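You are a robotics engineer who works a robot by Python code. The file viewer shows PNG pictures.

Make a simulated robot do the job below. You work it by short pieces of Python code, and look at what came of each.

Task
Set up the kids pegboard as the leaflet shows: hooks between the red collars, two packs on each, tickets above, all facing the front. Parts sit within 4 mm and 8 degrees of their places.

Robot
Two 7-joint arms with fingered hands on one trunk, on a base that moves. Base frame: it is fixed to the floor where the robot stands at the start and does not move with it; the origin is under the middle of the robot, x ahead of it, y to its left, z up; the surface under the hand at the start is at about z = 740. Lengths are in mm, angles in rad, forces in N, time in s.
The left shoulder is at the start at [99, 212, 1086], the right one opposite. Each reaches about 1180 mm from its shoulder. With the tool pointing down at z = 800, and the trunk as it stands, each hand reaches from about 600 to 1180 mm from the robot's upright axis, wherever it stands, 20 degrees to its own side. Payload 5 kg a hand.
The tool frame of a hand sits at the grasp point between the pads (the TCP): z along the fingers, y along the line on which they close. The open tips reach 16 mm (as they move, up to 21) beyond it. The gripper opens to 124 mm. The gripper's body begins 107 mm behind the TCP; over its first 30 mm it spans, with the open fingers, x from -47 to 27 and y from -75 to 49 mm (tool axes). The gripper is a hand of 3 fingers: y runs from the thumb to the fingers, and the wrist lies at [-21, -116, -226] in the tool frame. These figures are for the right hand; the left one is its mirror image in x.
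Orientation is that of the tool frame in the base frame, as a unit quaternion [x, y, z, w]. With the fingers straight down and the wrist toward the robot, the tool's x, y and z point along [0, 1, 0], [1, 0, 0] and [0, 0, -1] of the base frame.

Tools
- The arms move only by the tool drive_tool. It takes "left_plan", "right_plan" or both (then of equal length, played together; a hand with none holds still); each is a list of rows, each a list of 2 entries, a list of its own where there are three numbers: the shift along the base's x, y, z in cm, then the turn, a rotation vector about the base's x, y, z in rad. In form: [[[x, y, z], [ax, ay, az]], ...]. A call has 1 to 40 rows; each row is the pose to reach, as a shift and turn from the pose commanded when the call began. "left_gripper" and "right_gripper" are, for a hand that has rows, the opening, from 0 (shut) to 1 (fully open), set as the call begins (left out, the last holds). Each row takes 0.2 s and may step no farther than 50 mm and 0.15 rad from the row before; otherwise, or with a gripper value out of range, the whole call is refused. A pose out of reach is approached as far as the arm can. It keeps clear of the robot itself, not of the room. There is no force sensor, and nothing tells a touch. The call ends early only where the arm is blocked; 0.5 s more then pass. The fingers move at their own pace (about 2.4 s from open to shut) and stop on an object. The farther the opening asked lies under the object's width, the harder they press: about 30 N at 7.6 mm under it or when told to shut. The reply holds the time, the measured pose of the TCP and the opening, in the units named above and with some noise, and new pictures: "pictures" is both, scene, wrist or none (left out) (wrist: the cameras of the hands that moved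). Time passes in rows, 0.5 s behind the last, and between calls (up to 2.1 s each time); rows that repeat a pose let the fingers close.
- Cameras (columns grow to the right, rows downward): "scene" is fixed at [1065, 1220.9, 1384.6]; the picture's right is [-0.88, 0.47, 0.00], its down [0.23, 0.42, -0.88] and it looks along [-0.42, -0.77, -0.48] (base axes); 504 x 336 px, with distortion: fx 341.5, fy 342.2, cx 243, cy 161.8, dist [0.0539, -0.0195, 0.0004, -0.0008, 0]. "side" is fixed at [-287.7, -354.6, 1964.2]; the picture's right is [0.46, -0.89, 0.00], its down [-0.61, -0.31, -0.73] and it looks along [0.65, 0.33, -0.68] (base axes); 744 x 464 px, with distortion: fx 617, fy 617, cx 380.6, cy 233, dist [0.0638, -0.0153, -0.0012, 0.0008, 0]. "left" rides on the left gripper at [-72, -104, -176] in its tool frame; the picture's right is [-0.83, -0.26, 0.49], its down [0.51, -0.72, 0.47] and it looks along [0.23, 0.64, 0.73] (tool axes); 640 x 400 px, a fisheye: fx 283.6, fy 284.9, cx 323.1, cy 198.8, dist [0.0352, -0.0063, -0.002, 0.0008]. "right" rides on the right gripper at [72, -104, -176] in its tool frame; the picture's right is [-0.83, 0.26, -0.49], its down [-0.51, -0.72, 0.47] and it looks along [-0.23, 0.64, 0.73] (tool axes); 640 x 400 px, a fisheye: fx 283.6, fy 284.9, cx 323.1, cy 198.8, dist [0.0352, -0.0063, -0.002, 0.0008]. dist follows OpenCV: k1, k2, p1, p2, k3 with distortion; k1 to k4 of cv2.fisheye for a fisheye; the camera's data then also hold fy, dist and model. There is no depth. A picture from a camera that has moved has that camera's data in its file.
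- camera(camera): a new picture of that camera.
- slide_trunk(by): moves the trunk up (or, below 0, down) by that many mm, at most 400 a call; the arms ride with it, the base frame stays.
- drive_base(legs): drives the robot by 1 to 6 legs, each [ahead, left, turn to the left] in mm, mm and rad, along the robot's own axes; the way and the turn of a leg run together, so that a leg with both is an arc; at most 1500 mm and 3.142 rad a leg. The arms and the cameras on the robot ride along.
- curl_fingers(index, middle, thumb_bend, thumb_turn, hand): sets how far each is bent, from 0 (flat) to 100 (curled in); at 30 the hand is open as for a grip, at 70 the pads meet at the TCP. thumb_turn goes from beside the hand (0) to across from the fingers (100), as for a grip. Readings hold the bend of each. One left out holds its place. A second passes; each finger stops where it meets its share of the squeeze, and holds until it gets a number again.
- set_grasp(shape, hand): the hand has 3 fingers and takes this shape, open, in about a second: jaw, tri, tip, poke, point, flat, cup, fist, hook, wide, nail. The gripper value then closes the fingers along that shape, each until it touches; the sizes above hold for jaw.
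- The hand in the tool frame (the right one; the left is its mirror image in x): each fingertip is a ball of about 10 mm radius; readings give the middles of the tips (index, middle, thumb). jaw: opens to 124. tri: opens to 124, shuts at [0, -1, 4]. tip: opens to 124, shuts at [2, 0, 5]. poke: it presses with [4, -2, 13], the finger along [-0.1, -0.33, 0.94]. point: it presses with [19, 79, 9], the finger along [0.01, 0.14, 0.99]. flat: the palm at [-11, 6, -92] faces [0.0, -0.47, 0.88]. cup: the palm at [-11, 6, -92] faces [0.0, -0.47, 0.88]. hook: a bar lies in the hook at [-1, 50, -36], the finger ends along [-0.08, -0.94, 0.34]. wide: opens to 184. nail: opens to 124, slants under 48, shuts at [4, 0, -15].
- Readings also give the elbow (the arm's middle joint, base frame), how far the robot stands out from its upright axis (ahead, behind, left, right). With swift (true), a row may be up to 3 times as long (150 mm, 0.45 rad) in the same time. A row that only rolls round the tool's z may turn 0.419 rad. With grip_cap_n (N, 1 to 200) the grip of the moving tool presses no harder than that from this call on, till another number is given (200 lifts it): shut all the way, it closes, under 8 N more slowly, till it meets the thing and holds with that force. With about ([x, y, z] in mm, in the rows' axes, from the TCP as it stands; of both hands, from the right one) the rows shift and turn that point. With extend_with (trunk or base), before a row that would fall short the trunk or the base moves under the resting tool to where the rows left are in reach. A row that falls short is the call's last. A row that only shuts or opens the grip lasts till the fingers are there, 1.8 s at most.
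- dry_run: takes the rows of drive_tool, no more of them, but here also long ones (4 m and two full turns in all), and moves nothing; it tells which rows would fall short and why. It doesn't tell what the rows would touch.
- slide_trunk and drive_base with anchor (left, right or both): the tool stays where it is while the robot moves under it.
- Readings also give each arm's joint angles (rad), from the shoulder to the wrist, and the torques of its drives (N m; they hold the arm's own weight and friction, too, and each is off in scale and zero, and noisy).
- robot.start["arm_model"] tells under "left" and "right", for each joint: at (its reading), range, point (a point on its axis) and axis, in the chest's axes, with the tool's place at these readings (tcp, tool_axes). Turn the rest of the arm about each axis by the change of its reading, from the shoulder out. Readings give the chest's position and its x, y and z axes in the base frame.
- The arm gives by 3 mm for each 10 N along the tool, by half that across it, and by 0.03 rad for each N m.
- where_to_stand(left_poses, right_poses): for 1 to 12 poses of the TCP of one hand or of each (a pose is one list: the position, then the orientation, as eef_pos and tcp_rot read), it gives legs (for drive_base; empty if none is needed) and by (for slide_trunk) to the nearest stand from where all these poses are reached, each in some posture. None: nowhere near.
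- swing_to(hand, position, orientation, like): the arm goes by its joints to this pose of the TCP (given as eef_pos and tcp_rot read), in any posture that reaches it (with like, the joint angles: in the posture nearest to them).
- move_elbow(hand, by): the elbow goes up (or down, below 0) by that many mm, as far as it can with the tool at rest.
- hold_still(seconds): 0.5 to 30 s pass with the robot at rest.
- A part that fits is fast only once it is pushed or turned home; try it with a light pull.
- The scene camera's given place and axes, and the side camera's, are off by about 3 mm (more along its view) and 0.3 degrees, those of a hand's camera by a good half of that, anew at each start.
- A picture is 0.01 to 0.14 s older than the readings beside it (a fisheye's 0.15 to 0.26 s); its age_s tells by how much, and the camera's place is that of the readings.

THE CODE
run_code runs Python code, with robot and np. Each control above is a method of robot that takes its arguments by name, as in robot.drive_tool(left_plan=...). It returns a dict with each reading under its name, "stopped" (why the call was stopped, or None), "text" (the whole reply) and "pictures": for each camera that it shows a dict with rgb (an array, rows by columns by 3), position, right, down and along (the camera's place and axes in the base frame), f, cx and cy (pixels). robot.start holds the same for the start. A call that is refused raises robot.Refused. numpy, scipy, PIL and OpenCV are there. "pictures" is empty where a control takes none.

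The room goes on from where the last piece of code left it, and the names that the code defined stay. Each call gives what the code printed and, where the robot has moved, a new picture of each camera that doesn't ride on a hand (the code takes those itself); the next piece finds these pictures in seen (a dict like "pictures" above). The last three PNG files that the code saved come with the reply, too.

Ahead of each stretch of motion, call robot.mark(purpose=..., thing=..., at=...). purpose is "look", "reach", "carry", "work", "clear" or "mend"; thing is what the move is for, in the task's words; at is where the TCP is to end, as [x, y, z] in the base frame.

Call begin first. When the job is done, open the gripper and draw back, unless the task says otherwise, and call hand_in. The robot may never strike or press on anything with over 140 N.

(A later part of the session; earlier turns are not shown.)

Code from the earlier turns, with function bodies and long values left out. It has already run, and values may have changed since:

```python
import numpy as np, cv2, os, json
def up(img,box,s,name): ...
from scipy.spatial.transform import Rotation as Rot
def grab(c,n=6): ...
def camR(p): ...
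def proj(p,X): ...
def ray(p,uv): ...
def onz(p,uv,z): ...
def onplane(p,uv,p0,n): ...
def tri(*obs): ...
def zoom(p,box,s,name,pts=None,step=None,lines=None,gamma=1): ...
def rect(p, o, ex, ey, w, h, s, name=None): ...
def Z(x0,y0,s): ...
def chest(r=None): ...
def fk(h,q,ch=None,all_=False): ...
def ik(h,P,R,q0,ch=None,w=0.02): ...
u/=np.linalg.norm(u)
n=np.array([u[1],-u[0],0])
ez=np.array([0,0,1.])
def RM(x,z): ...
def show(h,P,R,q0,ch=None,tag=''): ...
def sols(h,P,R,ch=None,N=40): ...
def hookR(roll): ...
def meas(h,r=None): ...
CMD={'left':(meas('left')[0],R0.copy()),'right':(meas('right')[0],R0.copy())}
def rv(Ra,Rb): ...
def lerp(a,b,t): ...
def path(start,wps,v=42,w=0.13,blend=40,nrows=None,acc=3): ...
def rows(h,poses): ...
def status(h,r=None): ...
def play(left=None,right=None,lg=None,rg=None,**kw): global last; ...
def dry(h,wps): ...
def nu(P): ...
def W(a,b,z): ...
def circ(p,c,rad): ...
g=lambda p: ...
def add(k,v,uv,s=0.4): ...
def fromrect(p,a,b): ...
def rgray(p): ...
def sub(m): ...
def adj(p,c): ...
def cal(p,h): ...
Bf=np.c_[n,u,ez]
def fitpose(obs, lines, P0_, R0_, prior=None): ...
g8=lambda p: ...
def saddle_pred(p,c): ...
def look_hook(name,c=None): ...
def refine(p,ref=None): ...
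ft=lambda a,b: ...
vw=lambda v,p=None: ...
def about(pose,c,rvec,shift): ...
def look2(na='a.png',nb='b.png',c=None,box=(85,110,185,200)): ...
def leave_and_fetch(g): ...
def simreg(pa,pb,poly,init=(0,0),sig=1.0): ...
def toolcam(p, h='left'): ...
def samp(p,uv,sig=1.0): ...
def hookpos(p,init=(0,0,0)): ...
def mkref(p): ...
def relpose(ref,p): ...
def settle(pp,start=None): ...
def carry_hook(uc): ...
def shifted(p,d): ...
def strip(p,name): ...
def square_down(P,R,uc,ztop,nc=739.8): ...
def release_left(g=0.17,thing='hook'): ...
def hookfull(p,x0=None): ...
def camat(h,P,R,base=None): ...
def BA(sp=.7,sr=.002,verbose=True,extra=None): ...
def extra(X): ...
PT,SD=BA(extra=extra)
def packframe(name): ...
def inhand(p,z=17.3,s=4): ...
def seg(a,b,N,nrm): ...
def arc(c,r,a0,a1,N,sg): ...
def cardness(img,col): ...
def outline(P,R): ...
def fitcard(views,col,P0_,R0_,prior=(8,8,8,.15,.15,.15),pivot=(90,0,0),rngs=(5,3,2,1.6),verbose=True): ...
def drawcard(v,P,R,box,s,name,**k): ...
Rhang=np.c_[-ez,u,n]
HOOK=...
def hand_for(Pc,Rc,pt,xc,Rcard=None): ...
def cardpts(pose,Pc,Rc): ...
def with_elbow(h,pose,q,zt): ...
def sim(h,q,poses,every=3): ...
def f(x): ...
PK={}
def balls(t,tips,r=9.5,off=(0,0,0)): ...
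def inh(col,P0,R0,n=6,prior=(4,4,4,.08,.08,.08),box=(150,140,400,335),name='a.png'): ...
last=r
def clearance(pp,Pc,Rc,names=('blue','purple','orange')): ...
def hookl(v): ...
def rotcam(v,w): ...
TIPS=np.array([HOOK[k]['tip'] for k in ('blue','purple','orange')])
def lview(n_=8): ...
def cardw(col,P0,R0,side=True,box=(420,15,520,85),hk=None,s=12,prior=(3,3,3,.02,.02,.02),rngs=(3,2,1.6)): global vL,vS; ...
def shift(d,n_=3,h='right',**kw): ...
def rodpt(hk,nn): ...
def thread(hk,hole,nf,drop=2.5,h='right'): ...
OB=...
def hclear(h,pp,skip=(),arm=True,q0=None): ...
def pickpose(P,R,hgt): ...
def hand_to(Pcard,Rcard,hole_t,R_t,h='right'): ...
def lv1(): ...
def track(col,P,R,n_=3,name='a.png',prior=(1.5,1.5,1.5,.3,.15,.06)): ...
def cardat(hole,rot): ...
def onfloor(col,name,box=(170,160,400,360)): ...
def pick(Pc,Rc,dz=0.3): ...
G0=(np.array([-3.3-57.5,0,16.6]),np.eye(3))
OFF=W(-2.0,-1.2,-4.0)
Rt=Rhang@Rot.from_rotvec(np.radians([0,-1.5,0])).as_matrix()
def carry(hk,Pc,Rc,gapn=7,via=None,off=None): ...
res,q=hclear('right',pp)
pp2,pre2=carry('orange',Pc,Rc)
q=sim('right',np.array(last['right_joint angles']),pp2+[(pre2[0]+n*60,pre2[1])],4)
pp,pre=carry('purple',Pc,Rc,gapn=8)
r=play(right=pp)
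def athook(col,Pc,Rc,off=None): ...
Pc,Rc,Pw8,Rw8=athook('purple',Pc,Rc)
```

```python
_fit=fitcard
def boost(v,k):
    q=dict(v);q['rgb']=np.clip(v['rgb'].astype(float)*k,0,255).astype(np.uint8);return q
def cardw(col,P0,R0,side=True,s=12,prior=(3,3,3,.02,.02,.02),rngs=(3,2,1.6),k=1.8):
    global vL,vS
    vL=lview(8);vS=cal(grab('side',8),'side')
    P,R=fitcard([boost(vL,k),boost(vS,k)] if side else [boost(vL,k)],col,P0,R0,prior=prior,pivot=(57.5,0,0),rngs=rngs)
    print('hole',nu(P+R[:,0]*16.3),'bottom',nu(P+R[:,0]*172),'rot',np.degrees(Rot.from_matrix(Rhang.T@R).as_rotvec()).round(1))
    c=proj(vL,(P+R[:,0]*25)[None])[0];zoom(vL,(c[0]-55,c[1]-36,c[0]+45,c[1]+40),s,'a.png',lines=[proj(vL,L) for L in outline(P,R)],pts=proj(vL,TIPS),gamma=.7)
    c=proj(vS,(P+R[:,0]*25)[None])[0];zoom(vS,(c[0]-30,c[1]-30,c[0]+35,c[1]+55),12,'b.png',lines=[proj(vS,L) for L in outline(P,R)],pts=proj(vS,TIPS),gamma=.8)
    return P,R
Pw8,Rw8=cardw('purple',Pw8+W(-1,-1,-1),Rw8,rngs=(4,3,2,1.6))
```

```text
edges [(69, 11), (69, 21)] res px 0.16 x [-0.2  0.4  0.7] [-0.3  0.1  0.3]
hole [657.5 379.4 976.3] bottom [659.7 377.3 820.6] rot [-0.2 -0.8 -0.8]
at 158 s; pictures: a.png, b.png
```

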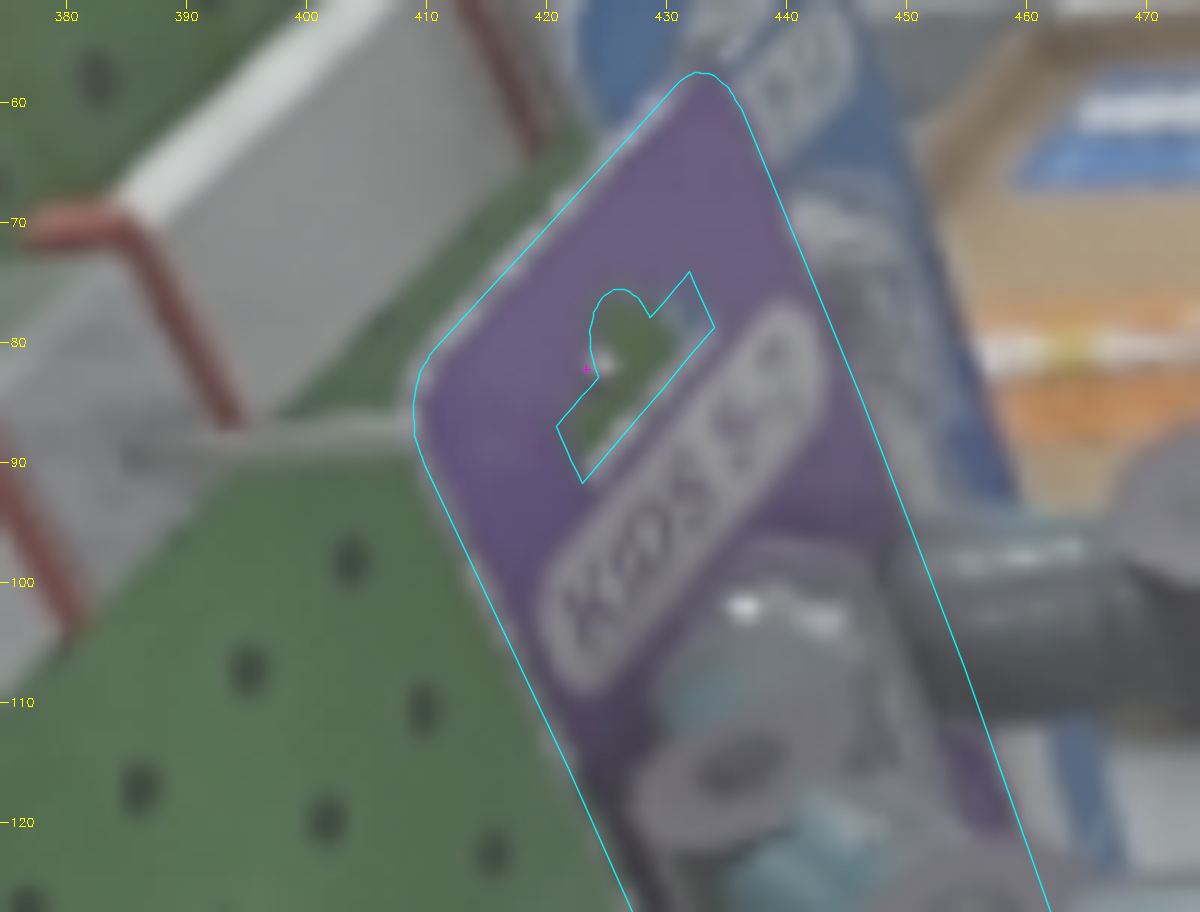

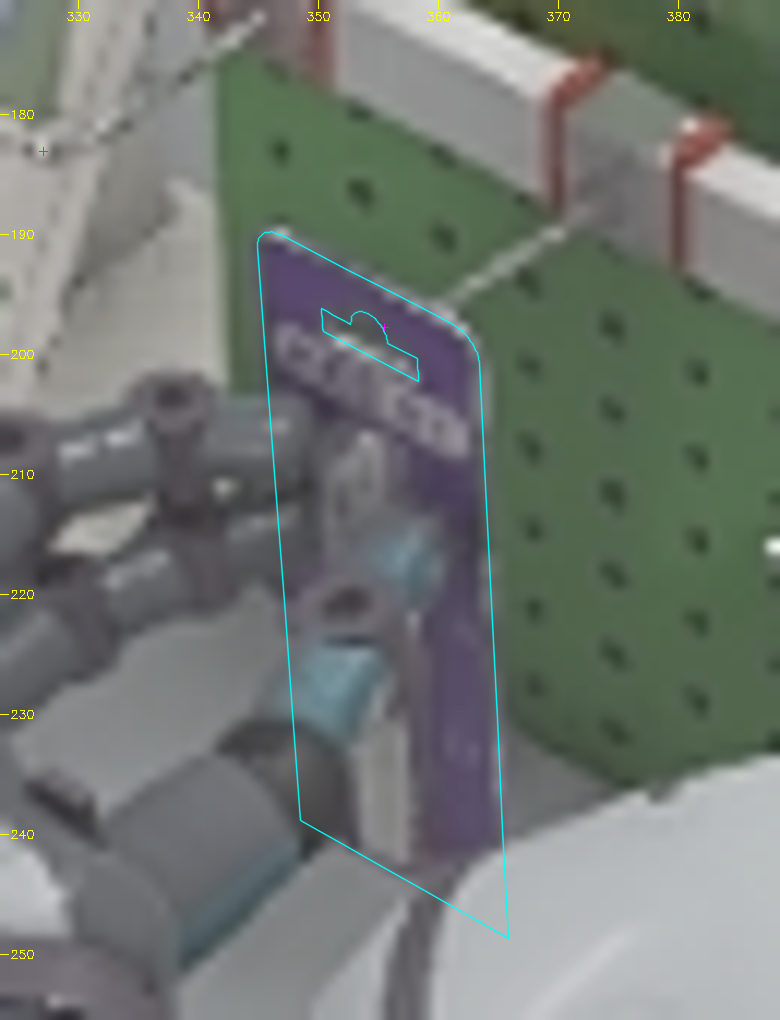

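```python
Rnat=Rhang@Rot.from_rotvec(np.radians([0.8,-2.2,0])).as_matrix()
def thread2(hk,P,R,nf,drop=4.2,du=0,h='right'):
    nt=HOOK[hk]['tip']@n;nb=HOOK[hk]['bend']@n
    pts=[rodpt(hk,nt)-n*1.5,rodpt(hk,nt+3)+ez*.3,rodpt(hk,nt+8.5)-ez*.7,rodpt(hk,nb)-ez*1.0]
    k=max(2,int(np.ceil((nf-nb)/10)));ns=np.linspace(nb,nf,k+1)[1:]
    pts+=[rodpt(hk,x)-ez*1.4 for x in ns[:-1]]+[rodpt(hk,nf-2.5)-ez*2+u*du*.5,rodpt(hk,nf)-ez*drop+u*du]
    out=[]
    for i,x in enumerate(pts):
        Ri=lerp((x,R),(x,Rnat),min(1,(i+1)/5))[1];out.append(hand_to(P,R,x,Ri,h))
    return out,(pts[-1]-Rnat[:,0]*16.3,Rnat)
pp,(Pf,Rf)=thread2('purple',Pw8,Rw8,713.2,du=-1)
r=play(right=pp);print(r['right_fingertips'])
Pw9,Rw9=cardw('purple',Pf,Rf)
H9,Pc9,Rc9=inh('purple',Pc,Rc,name='c.png',n=3)
```

```text
right t 160.7 pos [760.2 224.1 921.3] d [-0.9  0.6 -0.8] drot [-0.003 -0.001  0.002] open 13.3 q [ 2.28  0.13 -1.99  1.94 -0.2  -1.43  0.4 ] elbow [ 578. -240. 1108.] stopped None
[[11.9, 17.4, 5.2], [-12.6, 16.9, 5.2], [0.0, -17.2, 4.2]]
edges [(63, 12), (78, 19)] res px 0.12 x [ 1.1  0.8 -0.4] [-0.  -0.4  0.1]
hole [712.6 377.2 962.4] bottom [719.6 377.4 806.9] rot [ 0.8 -2.6  0.1]
edges [(55, 0)] res px 0.07 x [-0.  -0.1 -0.1] [ 0.2  0.1 -0. ]
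grip pt [-3.  -0.3 17.4] rot [-0.1  0.9 -0.7]
at 161 s; pictures: scene, side, a.png, b.png, c.png
```

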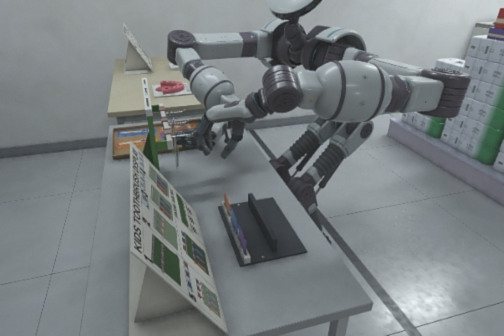

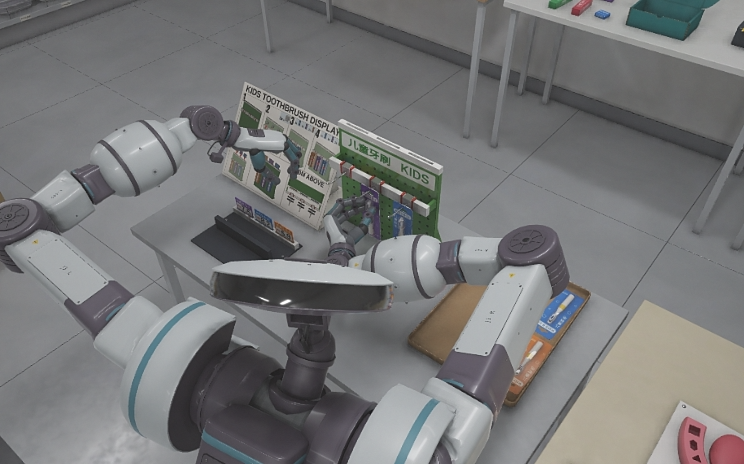

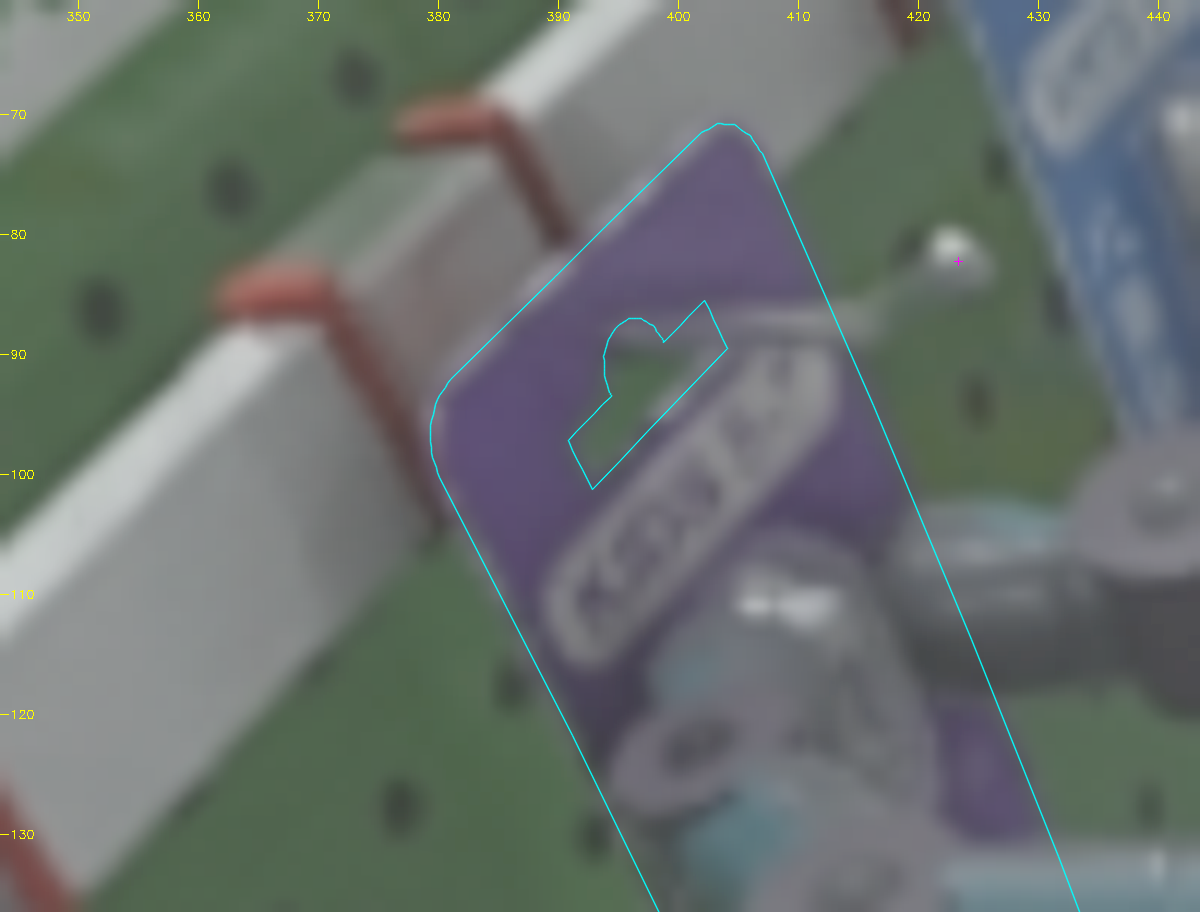

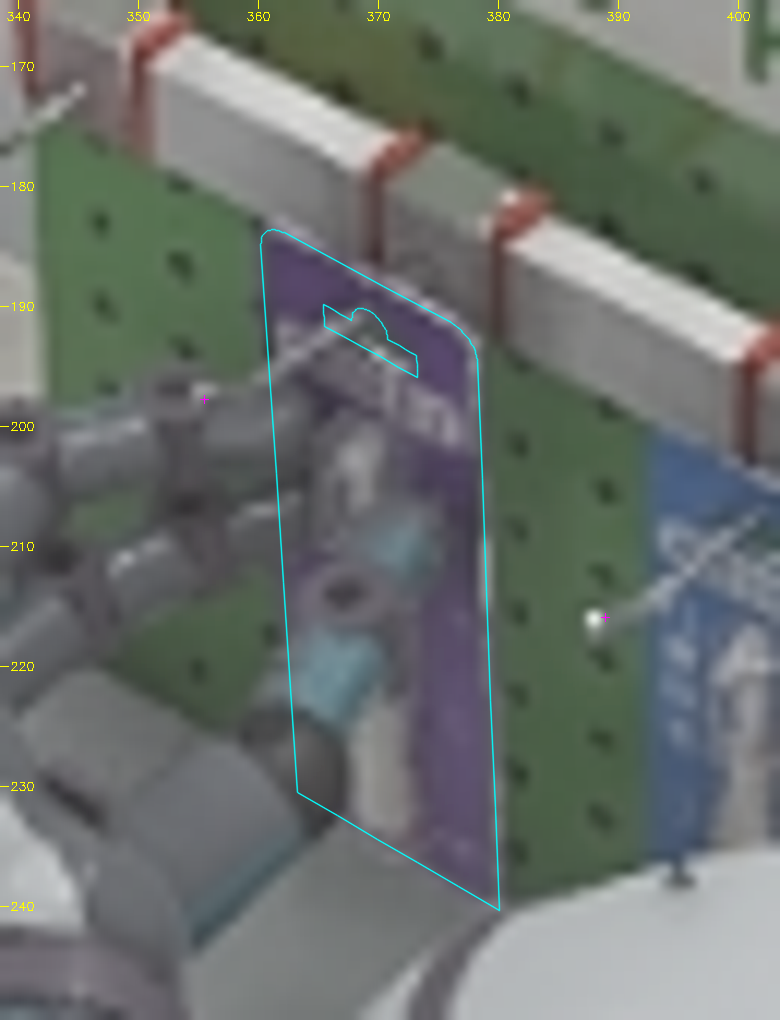

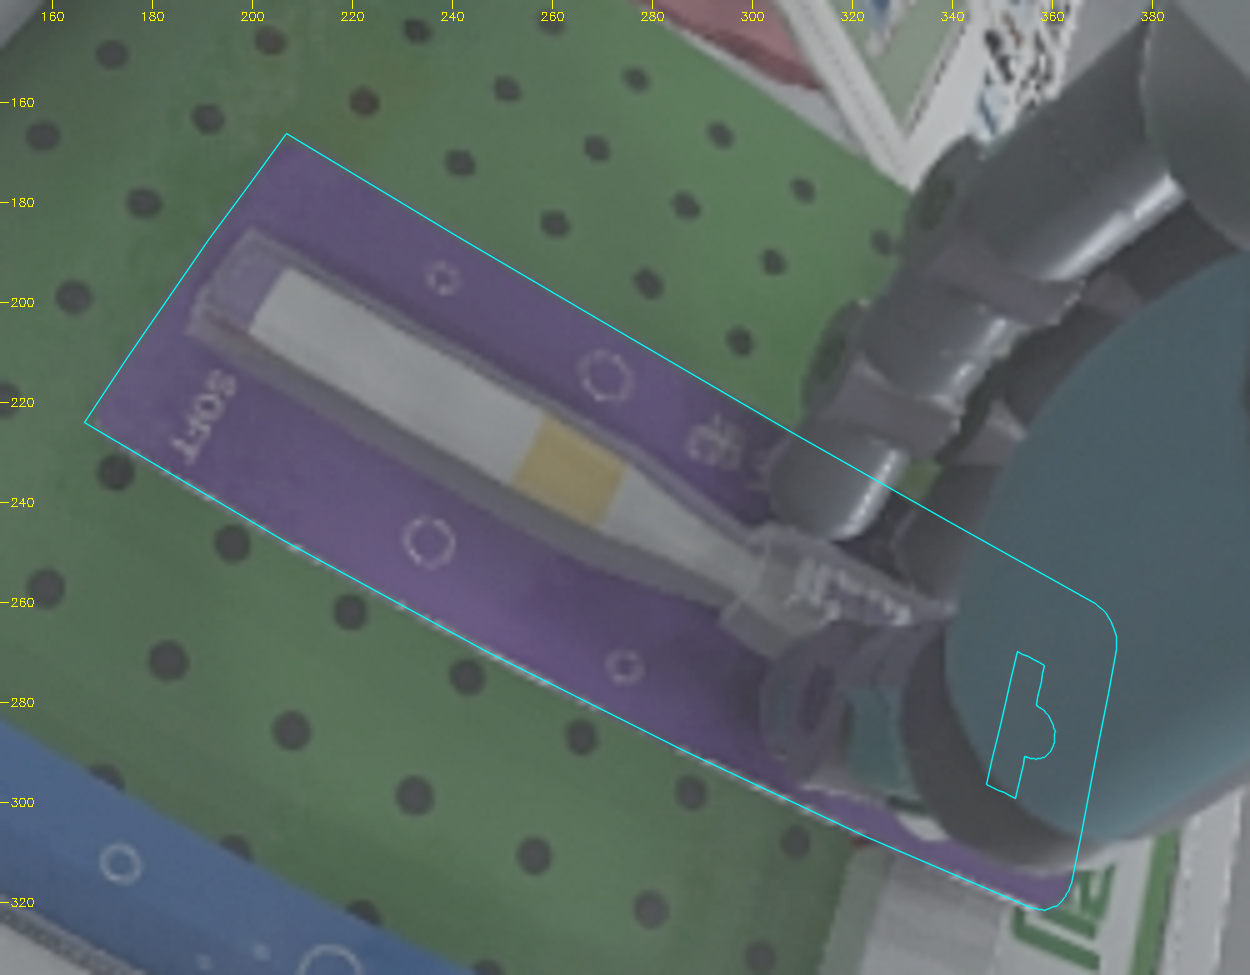

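```python
print([(k,nu(PT[k])) for k in ('c1','c2','c3','c4','c5','c6')])
S=CMD['right'];T=(S[0]+W(.7,-1.0,0),S[1])
r=play(right=[T])
robot.mark(purpose='clear',thing='purple pack',at=[float(v) for v in (T[0]-n*65).round()])
r=play(right=[T],rg=0.25,grip_cap_n=8);print(r['right_fingertips'])
Pp1,Rp1=cardw('purple',Pw9,Rw9,prior=(3,3,3,.1,.06,.06),rngs=(4,3,2,1.6))
```

```text
[('c1', array([734.6, 492.5, 986.5])), ('c2', array([734.6, 458.9, 986.6])), ('c3', array([734.1, 392.5, 986.3])), ('c4', array([734. , 358.9, 986.3])), ('c5', array([734.2, 292.6, 986.2])), ('c6', array([734.1, 259. , 986.5]))]
right t 161.2 pos [760.6 223.3 922.4] d [-1.   0.9  0.3] drot [-0.001 -0.001  0.001] open 14.4 q [ 2.28  0.13 -1.99  1.94 -0.2  -1.43  0.4 ] elbow [ 577. -240. 1109.] stopped None
right t 162.6 pos [760.6 223.3 922.4] d [-1.   0.9  0.3] drot [-0.001 -0.001  0.001] open 29.9 q [ 2.28  0.13 -1.99  1.94 -0.2  -1.43  0.4 ] elbow [ 577. -240. 1109.] stopped None
[[12.1, 24.8, 3.9], [-11.7, 25.3, 5.2], [-0.7, -25.8, 3.5]]
edges [(58, 12), (86, 21)] res px 0.12 x [ 0.5 -0.   1.2] [-1.2  0.5 -0.8]
hole [714.2 377.7 962. ] bottom [719.8 375.9 806.4] rot [-0.4 -2.1 -0.7]
at 163 s; pictures: scene, side, a.png, b.png
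```

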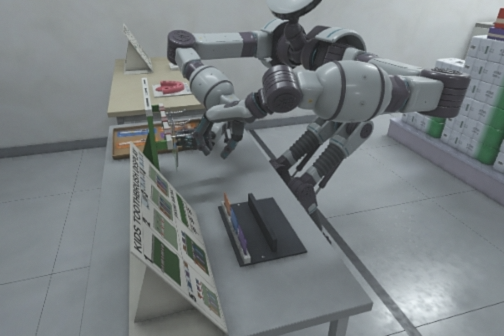

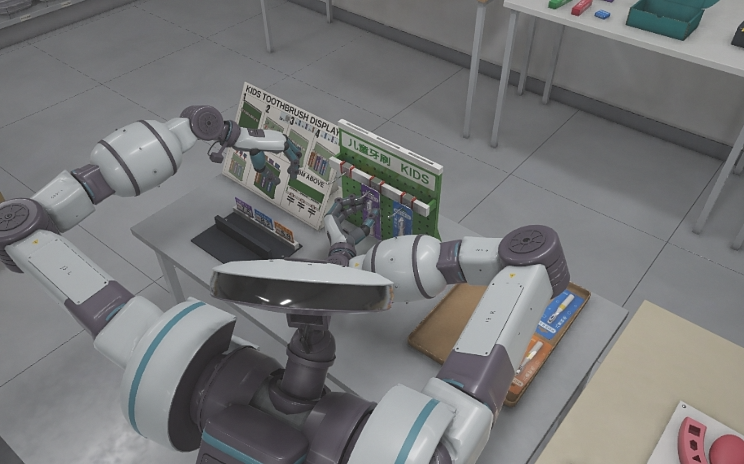

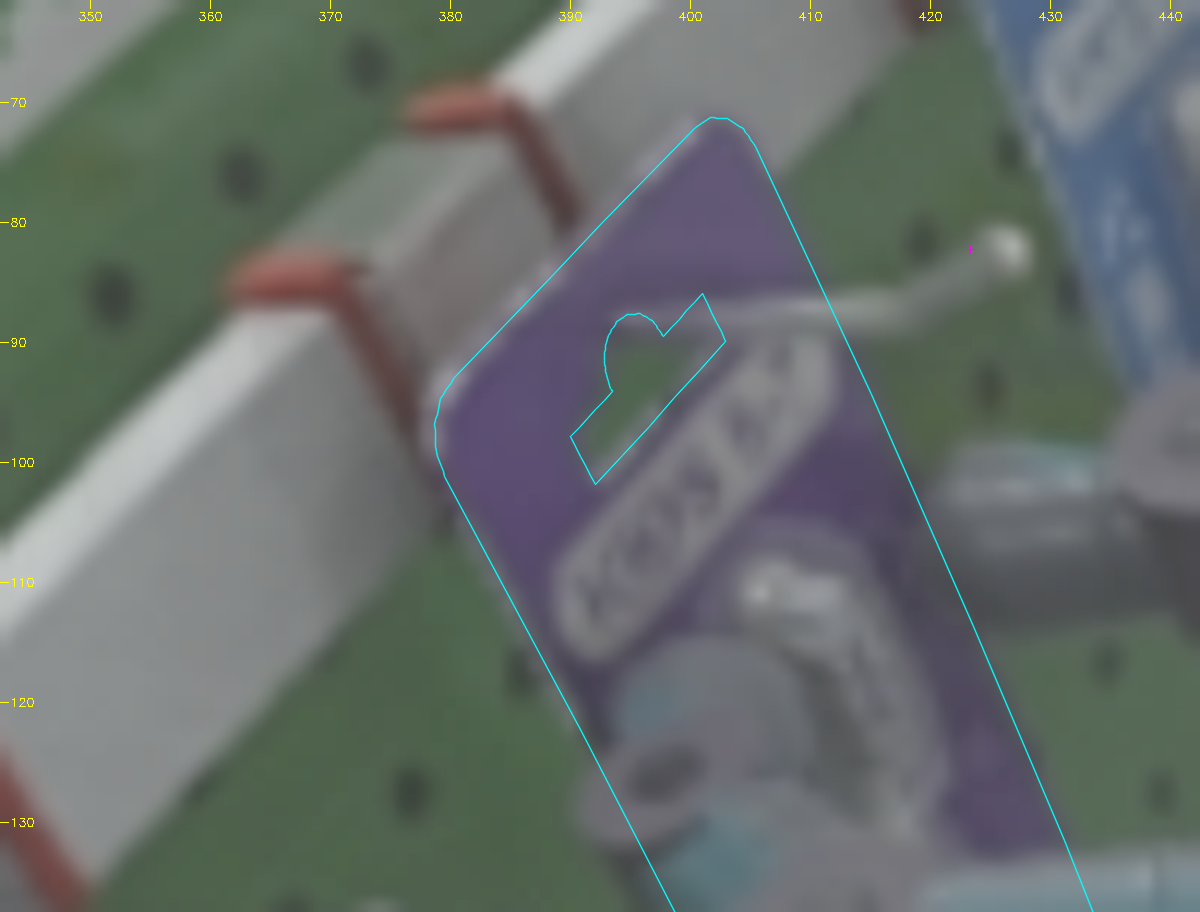

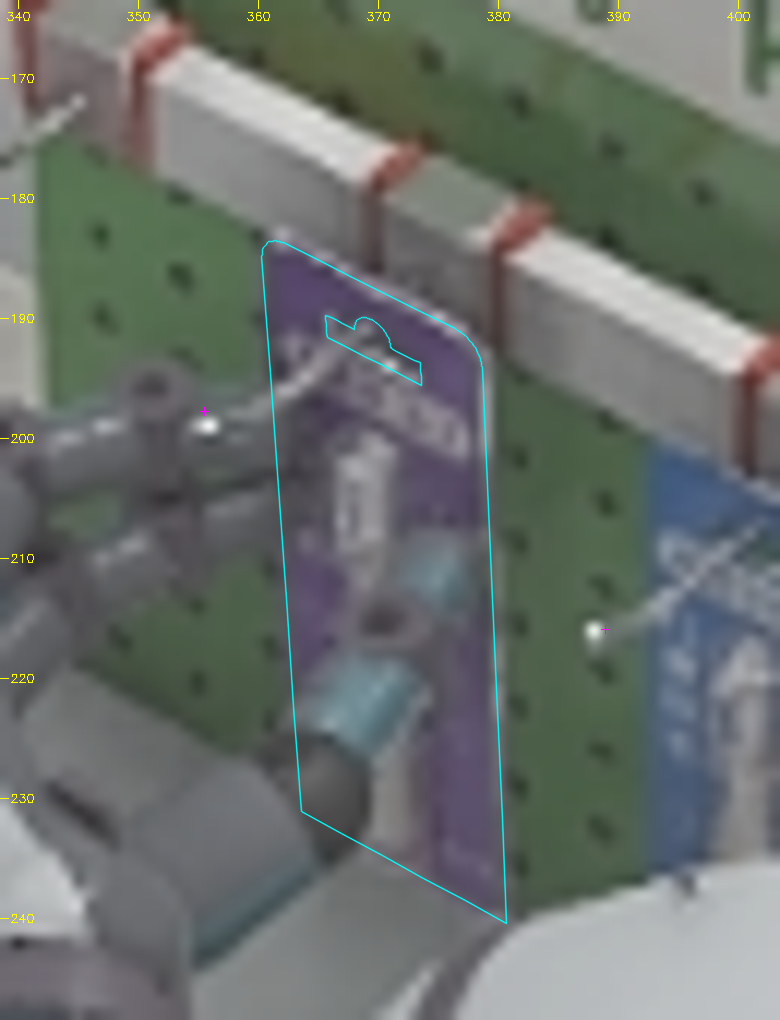

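```python
for nm in ('or','or2','blue2'):
    h,R=packframe(nm);PK[nm]=(h-R[:,0]*17,R);print(nm,nu(PK[nm][0]),(Bf.T@R[:,0]).round(3))
h,R=packframe('pur2');PK['pur2']=(h-R[:,0]*17,R)
def rotpath(Ra,Rb,sgn,t):
    # pitch down and yaw by about 180 deg in a chosen sense
    Rn=RM(-n,-ez);a=np.arctan2(Rb[:,0]@np.cross(ez,-n),Rb[:,0]@-n)
    if np.sign(a)!=sgn: a+=sgn*2*np.pi
    return a
q0=np.array(last['right_joint angles']);S=CMD['right'];Rn=RM(-n,-ez)
for nm in ('or','or2','blue2'):
  for sgn in (1,-1):
    pre=pickpose(*PK[nm],20);a=rotpath(None,pre[1],sgn,0)
    Y=lambda t:Rot.from_rotvec(ez*a*t).as_matrix()
    w1=(S[0]-n*68,S[1]);w2=(W(600,200,900),Y(.15)@lerp(S,(S[0],Rn),.6)[1]);w3=((w2[0]+pre[0])/2+ez*10,Y(.55)@Rn);w4=(pre[0]+ez*25,Y(.9)@Rn)
    pp=path(S,[w1,w2,w3,w4,pre],v=45,w=.14,blend=40)
    q=q0;Q=[];E=0
    for p_ in pp: q,e,ea=ik('right',*p_,q);Q.append(q);E=max(E,e+ea*100)
    Q=np.array(Q);print(nm,sgn,len(pp),'err',round(E,1),'end',q.round(2),'elbow',fk('right',q,all_=True)[2][3].round(),'travel',abs(np.diff(Q,axis=0)).sum(0).round(1))
```

```text
or [763.8 -13.3 743.3] [0.998 0.068 0.   ]
or2 [ 578.7 -135.   743.3] [1.    0.017 0.   ]
blue2 [ 763.1 -118.9  743.3] [ 0.999 -0.044  0.   ]
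or 1 32 err 68.8 end [ 2.65  0.29 -2.44  1.77  1.57 -1.44 -3.  ] elbow [ 529. -328. 1263.] travel [1.5 1.4 1.9 1.7 3.3 3.7 3.4]
or -1 31 err 0.0 end [ 2.19  0.51 -1.72  1.52  1.29 -2.01  2.69] elbow [ 534. -413. 1075.] travel [0.9 0.6 1.5 1.1 1.5 0.5 2.3]
or2 1 32 err 27.2 end [ 2.68  0.63 -2.37  2.19  1.57 -1.64 -3.  ] elbow [ 466. -474. 1249.] travel [1.4 1.3 1.6 1.3 3.2 3.4 3.4]
or2 -1 31 err 5.4 end [ 2.26  0.86 -1.83  2.13  1.42 -2.01  3.  ] elbow [ 435. -553. 1098.] travel [0.9 0.8 1.4 0.6 1.6 0.5 2.6]
blue2 1 31 err 66.2 end [ 2.72  0.42 -2.57  1.84  1.56 -1.39 -3.  ] elbow [ 500. -389. 1280.] travel [1.6 1.4 2.1 1.6 3.3 3.8 3.4]
blue2 -1 32 err 0.0 end [ 2.19  0.7  -1.72  1.6   1.29 -2.01  2.69] elbow [ 487. -493. 1076.] travel [1.  0.8 1.6 1.  1.5 0.5 2.3]
at 163 s; pictures: none, as the robot has not moved
```

```python
qs=np.array([2.19,0.51,-1.72,1.52,1.29,-2.0,2.69])
for nm in ('or','or2','blue2'):
    pose=pickpose(*PK[nm],0);print(nm,pose[0].round())
    for zt in (1080,1120,1160,1200,1240,1280):
        q=with_elbow('right',pose,qs,zt);p_,r_,J=fk('right',q,all_=True)
        print('  ',zt,q.round(2),J[3].round(),round(np.linalg.norm(p_-pose[0]),1),round(np.linalg.norm(rv(r_,pose[1])),3))
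```

```text
or [ 800. -182.  761.]
   1080 [ 2.21  0.5  -1.79  1.51  1.32 -1.95  2.7 ] [ 536. -409. 1080.] 0.0 0.0
   1120 [ 2.31  0.47 -1.95  1.51  1.43 -1.85  2.72] [ 539. -398. 1120.] 0.0 0.0
   1160 [ 2.41  0.43 -2.1   1.51  1.54 -1.74  2.73] [ 541. -381. 1160.] 0.0 0.0
   1200 [ 2.5   0.36 -2.26  1.51  1.65 -1.63  2.73] [ 542. -356. 1200.] 0.0 0.0
   1240 [ 2.6   0.28 -2.43  1.51  1.78 -1.49  2.71] [ 540. -320. 1240.] 0.0 0.0
   1280 [ 2.66  0.2  -2.57  1.51  1.9  -1.39  2.68] [ 536. -285. 1268.] 0.1 0.0
or2 [ 593. -265.  761.]
   1080 [ 2.21  0.87 -1.81  2.12  1.38 -2.01  3.  ] [ 435. -553. 1079.] 2.5 0.028
   1120 [ 2.21  0.86 -1.81  2.12  1.38 -2.01  3.  ] [ 436. -552. 1080.] 2.6 0.028
   1160 [ 2.31  0.84 -1.93  2.12  1.43 -1.93  3.  ] [ 441. -547. 1112.] 3.4 0.038
   1200 [ 2.51  0.77 -2.17  2.11  1.52 -1.77  3.  ] [ 450. -525. 1177.] 4.2 0.051
   1240 [ 2.79  0.53 -2.56  2.11  1.7  -1.42  3.  ] [ 465. -438. 1296.] 3.0 0.042
   1280 [ 2.8   0.53 -2.57  2.11  1.7  -1.42  3.  ] [ 466. -436. 1298.] 3.0 0.042
blue2 [ 776. -291.  761.]
   1080 [ 2.21  0.69 -1.79  1.59  1.31 -1.95  2.71] [ 490. -489. 1080.] 0.0 0.0
   1120 [ 2.32  0.66 -1.96  1.59  1.4  -1.85  2.73] [ 495. -480. 1120.] 0.0 0.0
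   1160 [ 2.43  0.62 -2.13  1.59  1.5  -1.75  2.74] [ 500. -464. 1160.] 0.0 0.0
   1200 [ 2.53  0.55 -2.3   1.59  1.61 -1.63  2.74] [ 504. -440. 1200.] 0.0 0.0
   1240 [ 2.63  0.47 -2.47  1.59  1.72 -1.51  2.73] [ 508. -408. 1240.] 0.0 0.0
   1280 [ 2.67  0.41 -2.57  1.59  1.8  -1.43  2.72] [ 510. -384. 1262.] 0.1 0.0
at 163 s; pictures: none, as the robot has not moved
```

```python
OB['packs purple']=((700,722),(345,408),(805,980));OB['tray']=((545,950),(-200,132),(740,763))
def yawang(Rb):
    a=np.arctan2(Rb[:,0]@np.cross(ez,-n),Rb[:,0]@-n)
    return a-2*np.pi if a>1.5 else a
def reach_near(name,hgt=20):
    S=CMD['right'];pre=pickpose(*PK[name],hgt);a=yawang(pre[1])
    Y=lambda t:Rot.from_rotvec(ez*a*t).as_matrix();Rn=RM(-n,-ez)
    w0=(S[0]-n*8,S[1]);w1=(S[0]+W(-70,-8,-3),S[1])
    w2=(W(612,min(215,S[0]@u-110),900),Y(.16)@lerp(S,(S[0],Rn),.45)[1])
    w3=(W(0.45*612+0.55*(pre[0]@n),0.3*215+0.7*(pre[0]@u),850),Y(.56)@lerp(S,(S[0],Rn),.9)[1])
    w4=(pre[0]+ez*22,Y(.93)@Rn)
    return [w0]+settle(path(w0,[w1,w2,w3,w4,pre],v=46,w=.14,blend=[30,70,70,20]))
pp=reach_near('or');print(len(pp));print(hclear('right',pp));q=sim('right',np.array(last['right_joint angles']),pp,3)
print(robot.dry_run(right_plan=rows('right',pp))['text'])
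```

```text
31
({'board': (21, 23, 'hand'), 'rail': (13, 21, 'hand'), 'table': (25, 30, 'hand'), 'hook orange': (31, 0, 'hand'), 'hook purple': (22, 0, 'hand'), 'hook blue': (10, 10, 'hand'), 'packs blue': (21, 12, 'hand'), 'packs purple': (-7, 0, 'hand'), 'tray': (2, 30, 'hand')}, array([ 2.18836835,  0.50864995, -1.72124542,  1.51818328,  1.29373013,
       -2.00712995,  2.68511545]))
   [689.7 377.7 922.1] elbow [ 577. -238. 1107.] [ 2.28  0.12 -1.99  1.95 -0.2  -1.45  0.4 ] 0.0
   [625.3 344.4 916. ] elbow [ 578. -234. 1090.] [ 2.24  0.12 -1.92  2.1  -0.1  -1.65  0.39] 0.0
   [618.1 270.  906.7] elbow [ 572. -284. 1058.] [ 2.15  0.23 -1.71  2.2   0.2  -1.78  0.47] 0.0
   [628.7 203.1 894.3] elbow [ 558. -333. 1018.] [ 2.05  0.33 -1.52  2.22  0.39 -1.9   0.64] 0.0
   [658.5 151.2 879.7] elbow [ 538. -371.  980.] [ 1.95  0.41 -1.38  2.17  0.45 -2.    0.86] 0.0
   [693.  104.3 864.7] elbow [ 522. -413.  983.] [ 1.94  0.51 -1.33  2.1   0.59 -2.01  1.18] 0.0
   [728.4  63.3 848.4] elbow [ 509. -444.  999.] [ 1.98  0.58 -1.35  2.01  0.73 -2.01  1.53] 0.0
   [763.7  31.7 831.3] elbow [ 510. -453. 1034.] [ 2.07  0.6  -1.47  1.89  0.89 -2.01  1.91] 0.0
   [798.    6.7 813.9] elbow [ 519. -442. 1065.] [ 2.15  0.58 -1.61  1.73  1.06 -2.01  2.28] 0.0
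   [820.4  -9.3 791.3] elbow [ 529. -423. 1075.] [ 2.19  0.53 -1.69  1.56  1.23 -2.01  2.59] 0.0
   [820.4  -9.3 780.6] elbow [ 534. -413. 1075.] [ 2.19  0.51 -1.72  1.52  1.29 -2.01  2.69] 0.0
every row is in reach
right fingertips at the last pose, as now bent (base frame): [[808.0, -209.0, 775.0], [784.0, -206.0, 775.0], [803.0, -157.0, 776.0]]
at 163 s; pictures: scene, side
```

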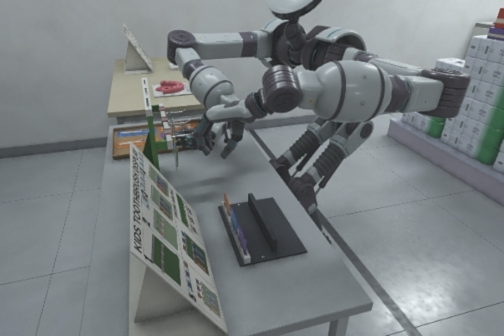

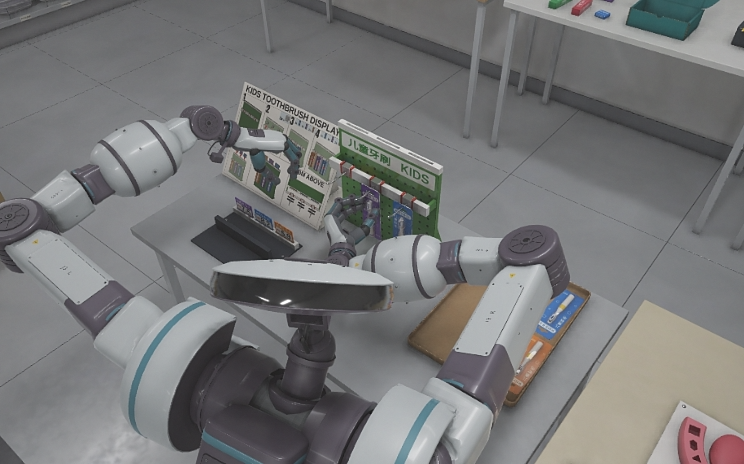

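```python
def reach_near(name,hgt=20):
    S=CMD['right'];pre=pickpose(*PK[name],hgt);a=yawang(pre[1])
    Y=lambda t:Rot.from_rotvec(ez*a*t).as_matrix();Rn=RM(-n,-ez);Pt=lambda t:lerp(S,(S[0],Rn),t)[1]
    w0=(S[0]-n*8,S[1]);w1=(W(615,S[0]@u-12,S[0][2]-4),Pt(.05))
    w2=(W(590,min(190,S[0]@u-130),895),Y(.05)@Pt(.5))
    pu=pre[0]@u;pn=pre[0]@n
    w3=(W(min(665,pn),pu+25,850),Y(.36)@Pt(.93))
    w4=(pre[0]+W(-12,-8,24),Y(.9)@Rn)
    return [w0]+settle(path(w0,[w1,w2,w3,w4,pre],v=46,w=.14,blend=[30,70,70,20]))
pp=reach_near('or');print(len(pp));print(hclear('right',pp));q=sim('right',np.array(last['right_joint angles']),pp,3)
print(robot.dry_run(right_plan=rows('right',pp))['text'])
```

```text
33
({'rail': (31, 0, 'hand'), 'table': (25, 32, 'hand'), 'hook orange': (31, 0, 'hand'), 'hook purple': (22, 1, 'hand'), 'packs blue': (29, 0, 'hand'), 'packs purple': (-7, 0, 'hand'), 'tray': (2, 32, 'hand')}, array([ 2.18836832,  0.50865   , -1.72124537,  1.51818337,  1.29373007,
       -2.00712995,  2.68511551]))
   [689.7 377.7 922.1] elbow [ 577. -238. 1107.] [ 2.28  0.12 -1.99  1.95 -0.2  -1.45  0.4 ] 0.0
   [613.1 345.9 915.5] elbow [ 577. -244. 1098.] [ 2.25  0.14 -1.91  2.14 -0.06 -1.59  0.39] 0.0
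   [598.4 247.  902.4] elbow [ 556. -355. 1091.] [ 2.23  0.38 -1.74  2.33  0.3  -1.52  0.47] 0.0
   [605.6 159.5 886.6] elbow [ 515. -449. 1073.] [ 2.17  0.59 -1.6   2.39  0.57 -1.48  0.62] 0.0
   [631.4  93.9 870.2] elbow [ 473. -509. 1052.] [ 2.11  0.74 -1.5   2.37  0.7  -1.49  0.83] 0.0
   [661.4  40.6 854.4] elbow [ 439. -546. 1038.] [ 2.05  0.84 -1.43  2.31  0.79 -1.53  1.07] 0.0
   [696.2  13.1 840.7] elbow [ 441. -542. 1024.] [ 2.01  0.83 -1.4   2.22  0.79 -1.68  1.38] 0.0
   [7.323e+02 2.000e-01 8.287e+02] elbow [ 461. -516. 1010.] [ 1.98  0.76 -1.38  2.1   0.78 -1.87  1.68] 0.0
   [768.5  -8.2 817.2] elbow [ 487. -485. 1016.] [ 2.01  0.68 -1.43  1.93  0.86 -2.01  2.02] 0.0
   [803.4 -15.2 804.3] elbow [ 512. -453. 1062.] [ 2.15  0.6  -1.62  1.72  1.1  -2.01  2.4 ] 0.0
   [819.1 -10.3 783.3] elbow [ 531. -418. 1075.] [ 2.19  0.52 -1.71  1.54  1.27 -2.01  2.66] 0.0
   [820.4  -9.3 780.6] elbow [ 534. -413. 1075.] [ 2.19  0.51 -1.72  1.52  1.29 -2.01  2.69] 0.0
every row is in reach
right fingertips at the last pose, as now bent (base frame): [[808.0, -209.0, 775.0], [784.0, -206.0, 775.0], [803.0, -157.0, 776.0]]
at 163 s; pictures: scene, side
```

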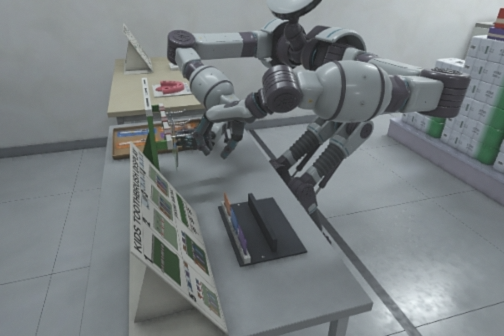

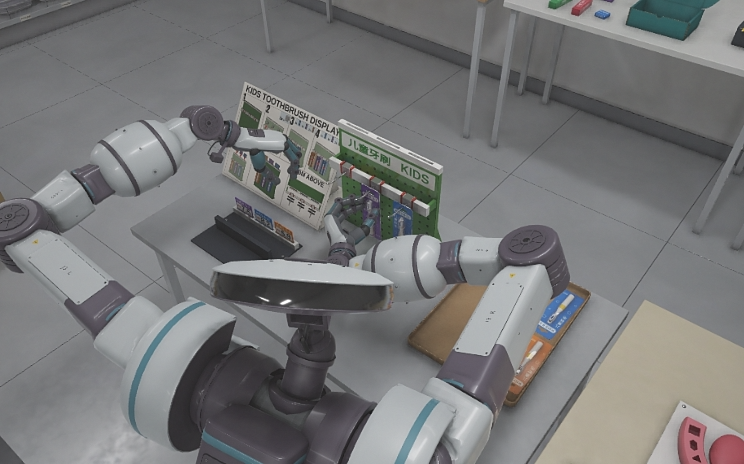

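```python
robot.mark(purpose='reach',thing='orange pack',at=[float(v) for v in pickpose(*PK['or'],0)[0].round()])
r=play(right=pp,rg=0.235);print(r['right_fingertips'])
J1,Pc,Rc=onfloor('orange','or')
Pp1,Rp1=cardw('purple',Pp1,Rp1,prior=(3,3,3,.1,.06,.06),rngs=(4,3,2,1.6))
```

```text
right t 169.9 pos [ 798.6 -182.2  779.9] d [-1.5 -0.4 -0.7] drot [ 0.003 -0.001 -0.002] open 29.2 q [ 2.3   0.49 -1.89  1.52  1.41 -1.9   2.72] elbow [ 536. -406. 1116.] stopped None
[[11.9, 24.1, 5.1], [-12.3, 24.2, 4.8], [-0.2, -25.1, 3.8]]
edges [(0, 0)] res px 0.0 x [0. 0. 0.] [0. 0. 0.]
grip pt [-1.9 -0.6 36.6] rot [ 0.1 -0.  -0.1]
edges [(128, 13), (135, 21)] res px 0.2 x [-0.7  0.6  0.6] [ 0.4 -0.4  0.4]
hole [714.5 378.1 962.7] bottom [721.1 377.3 807.1] rot [-0.  -2.4 -0.3]
at 170 s; pictures: scene, side, c.png, a.png, b.png
```

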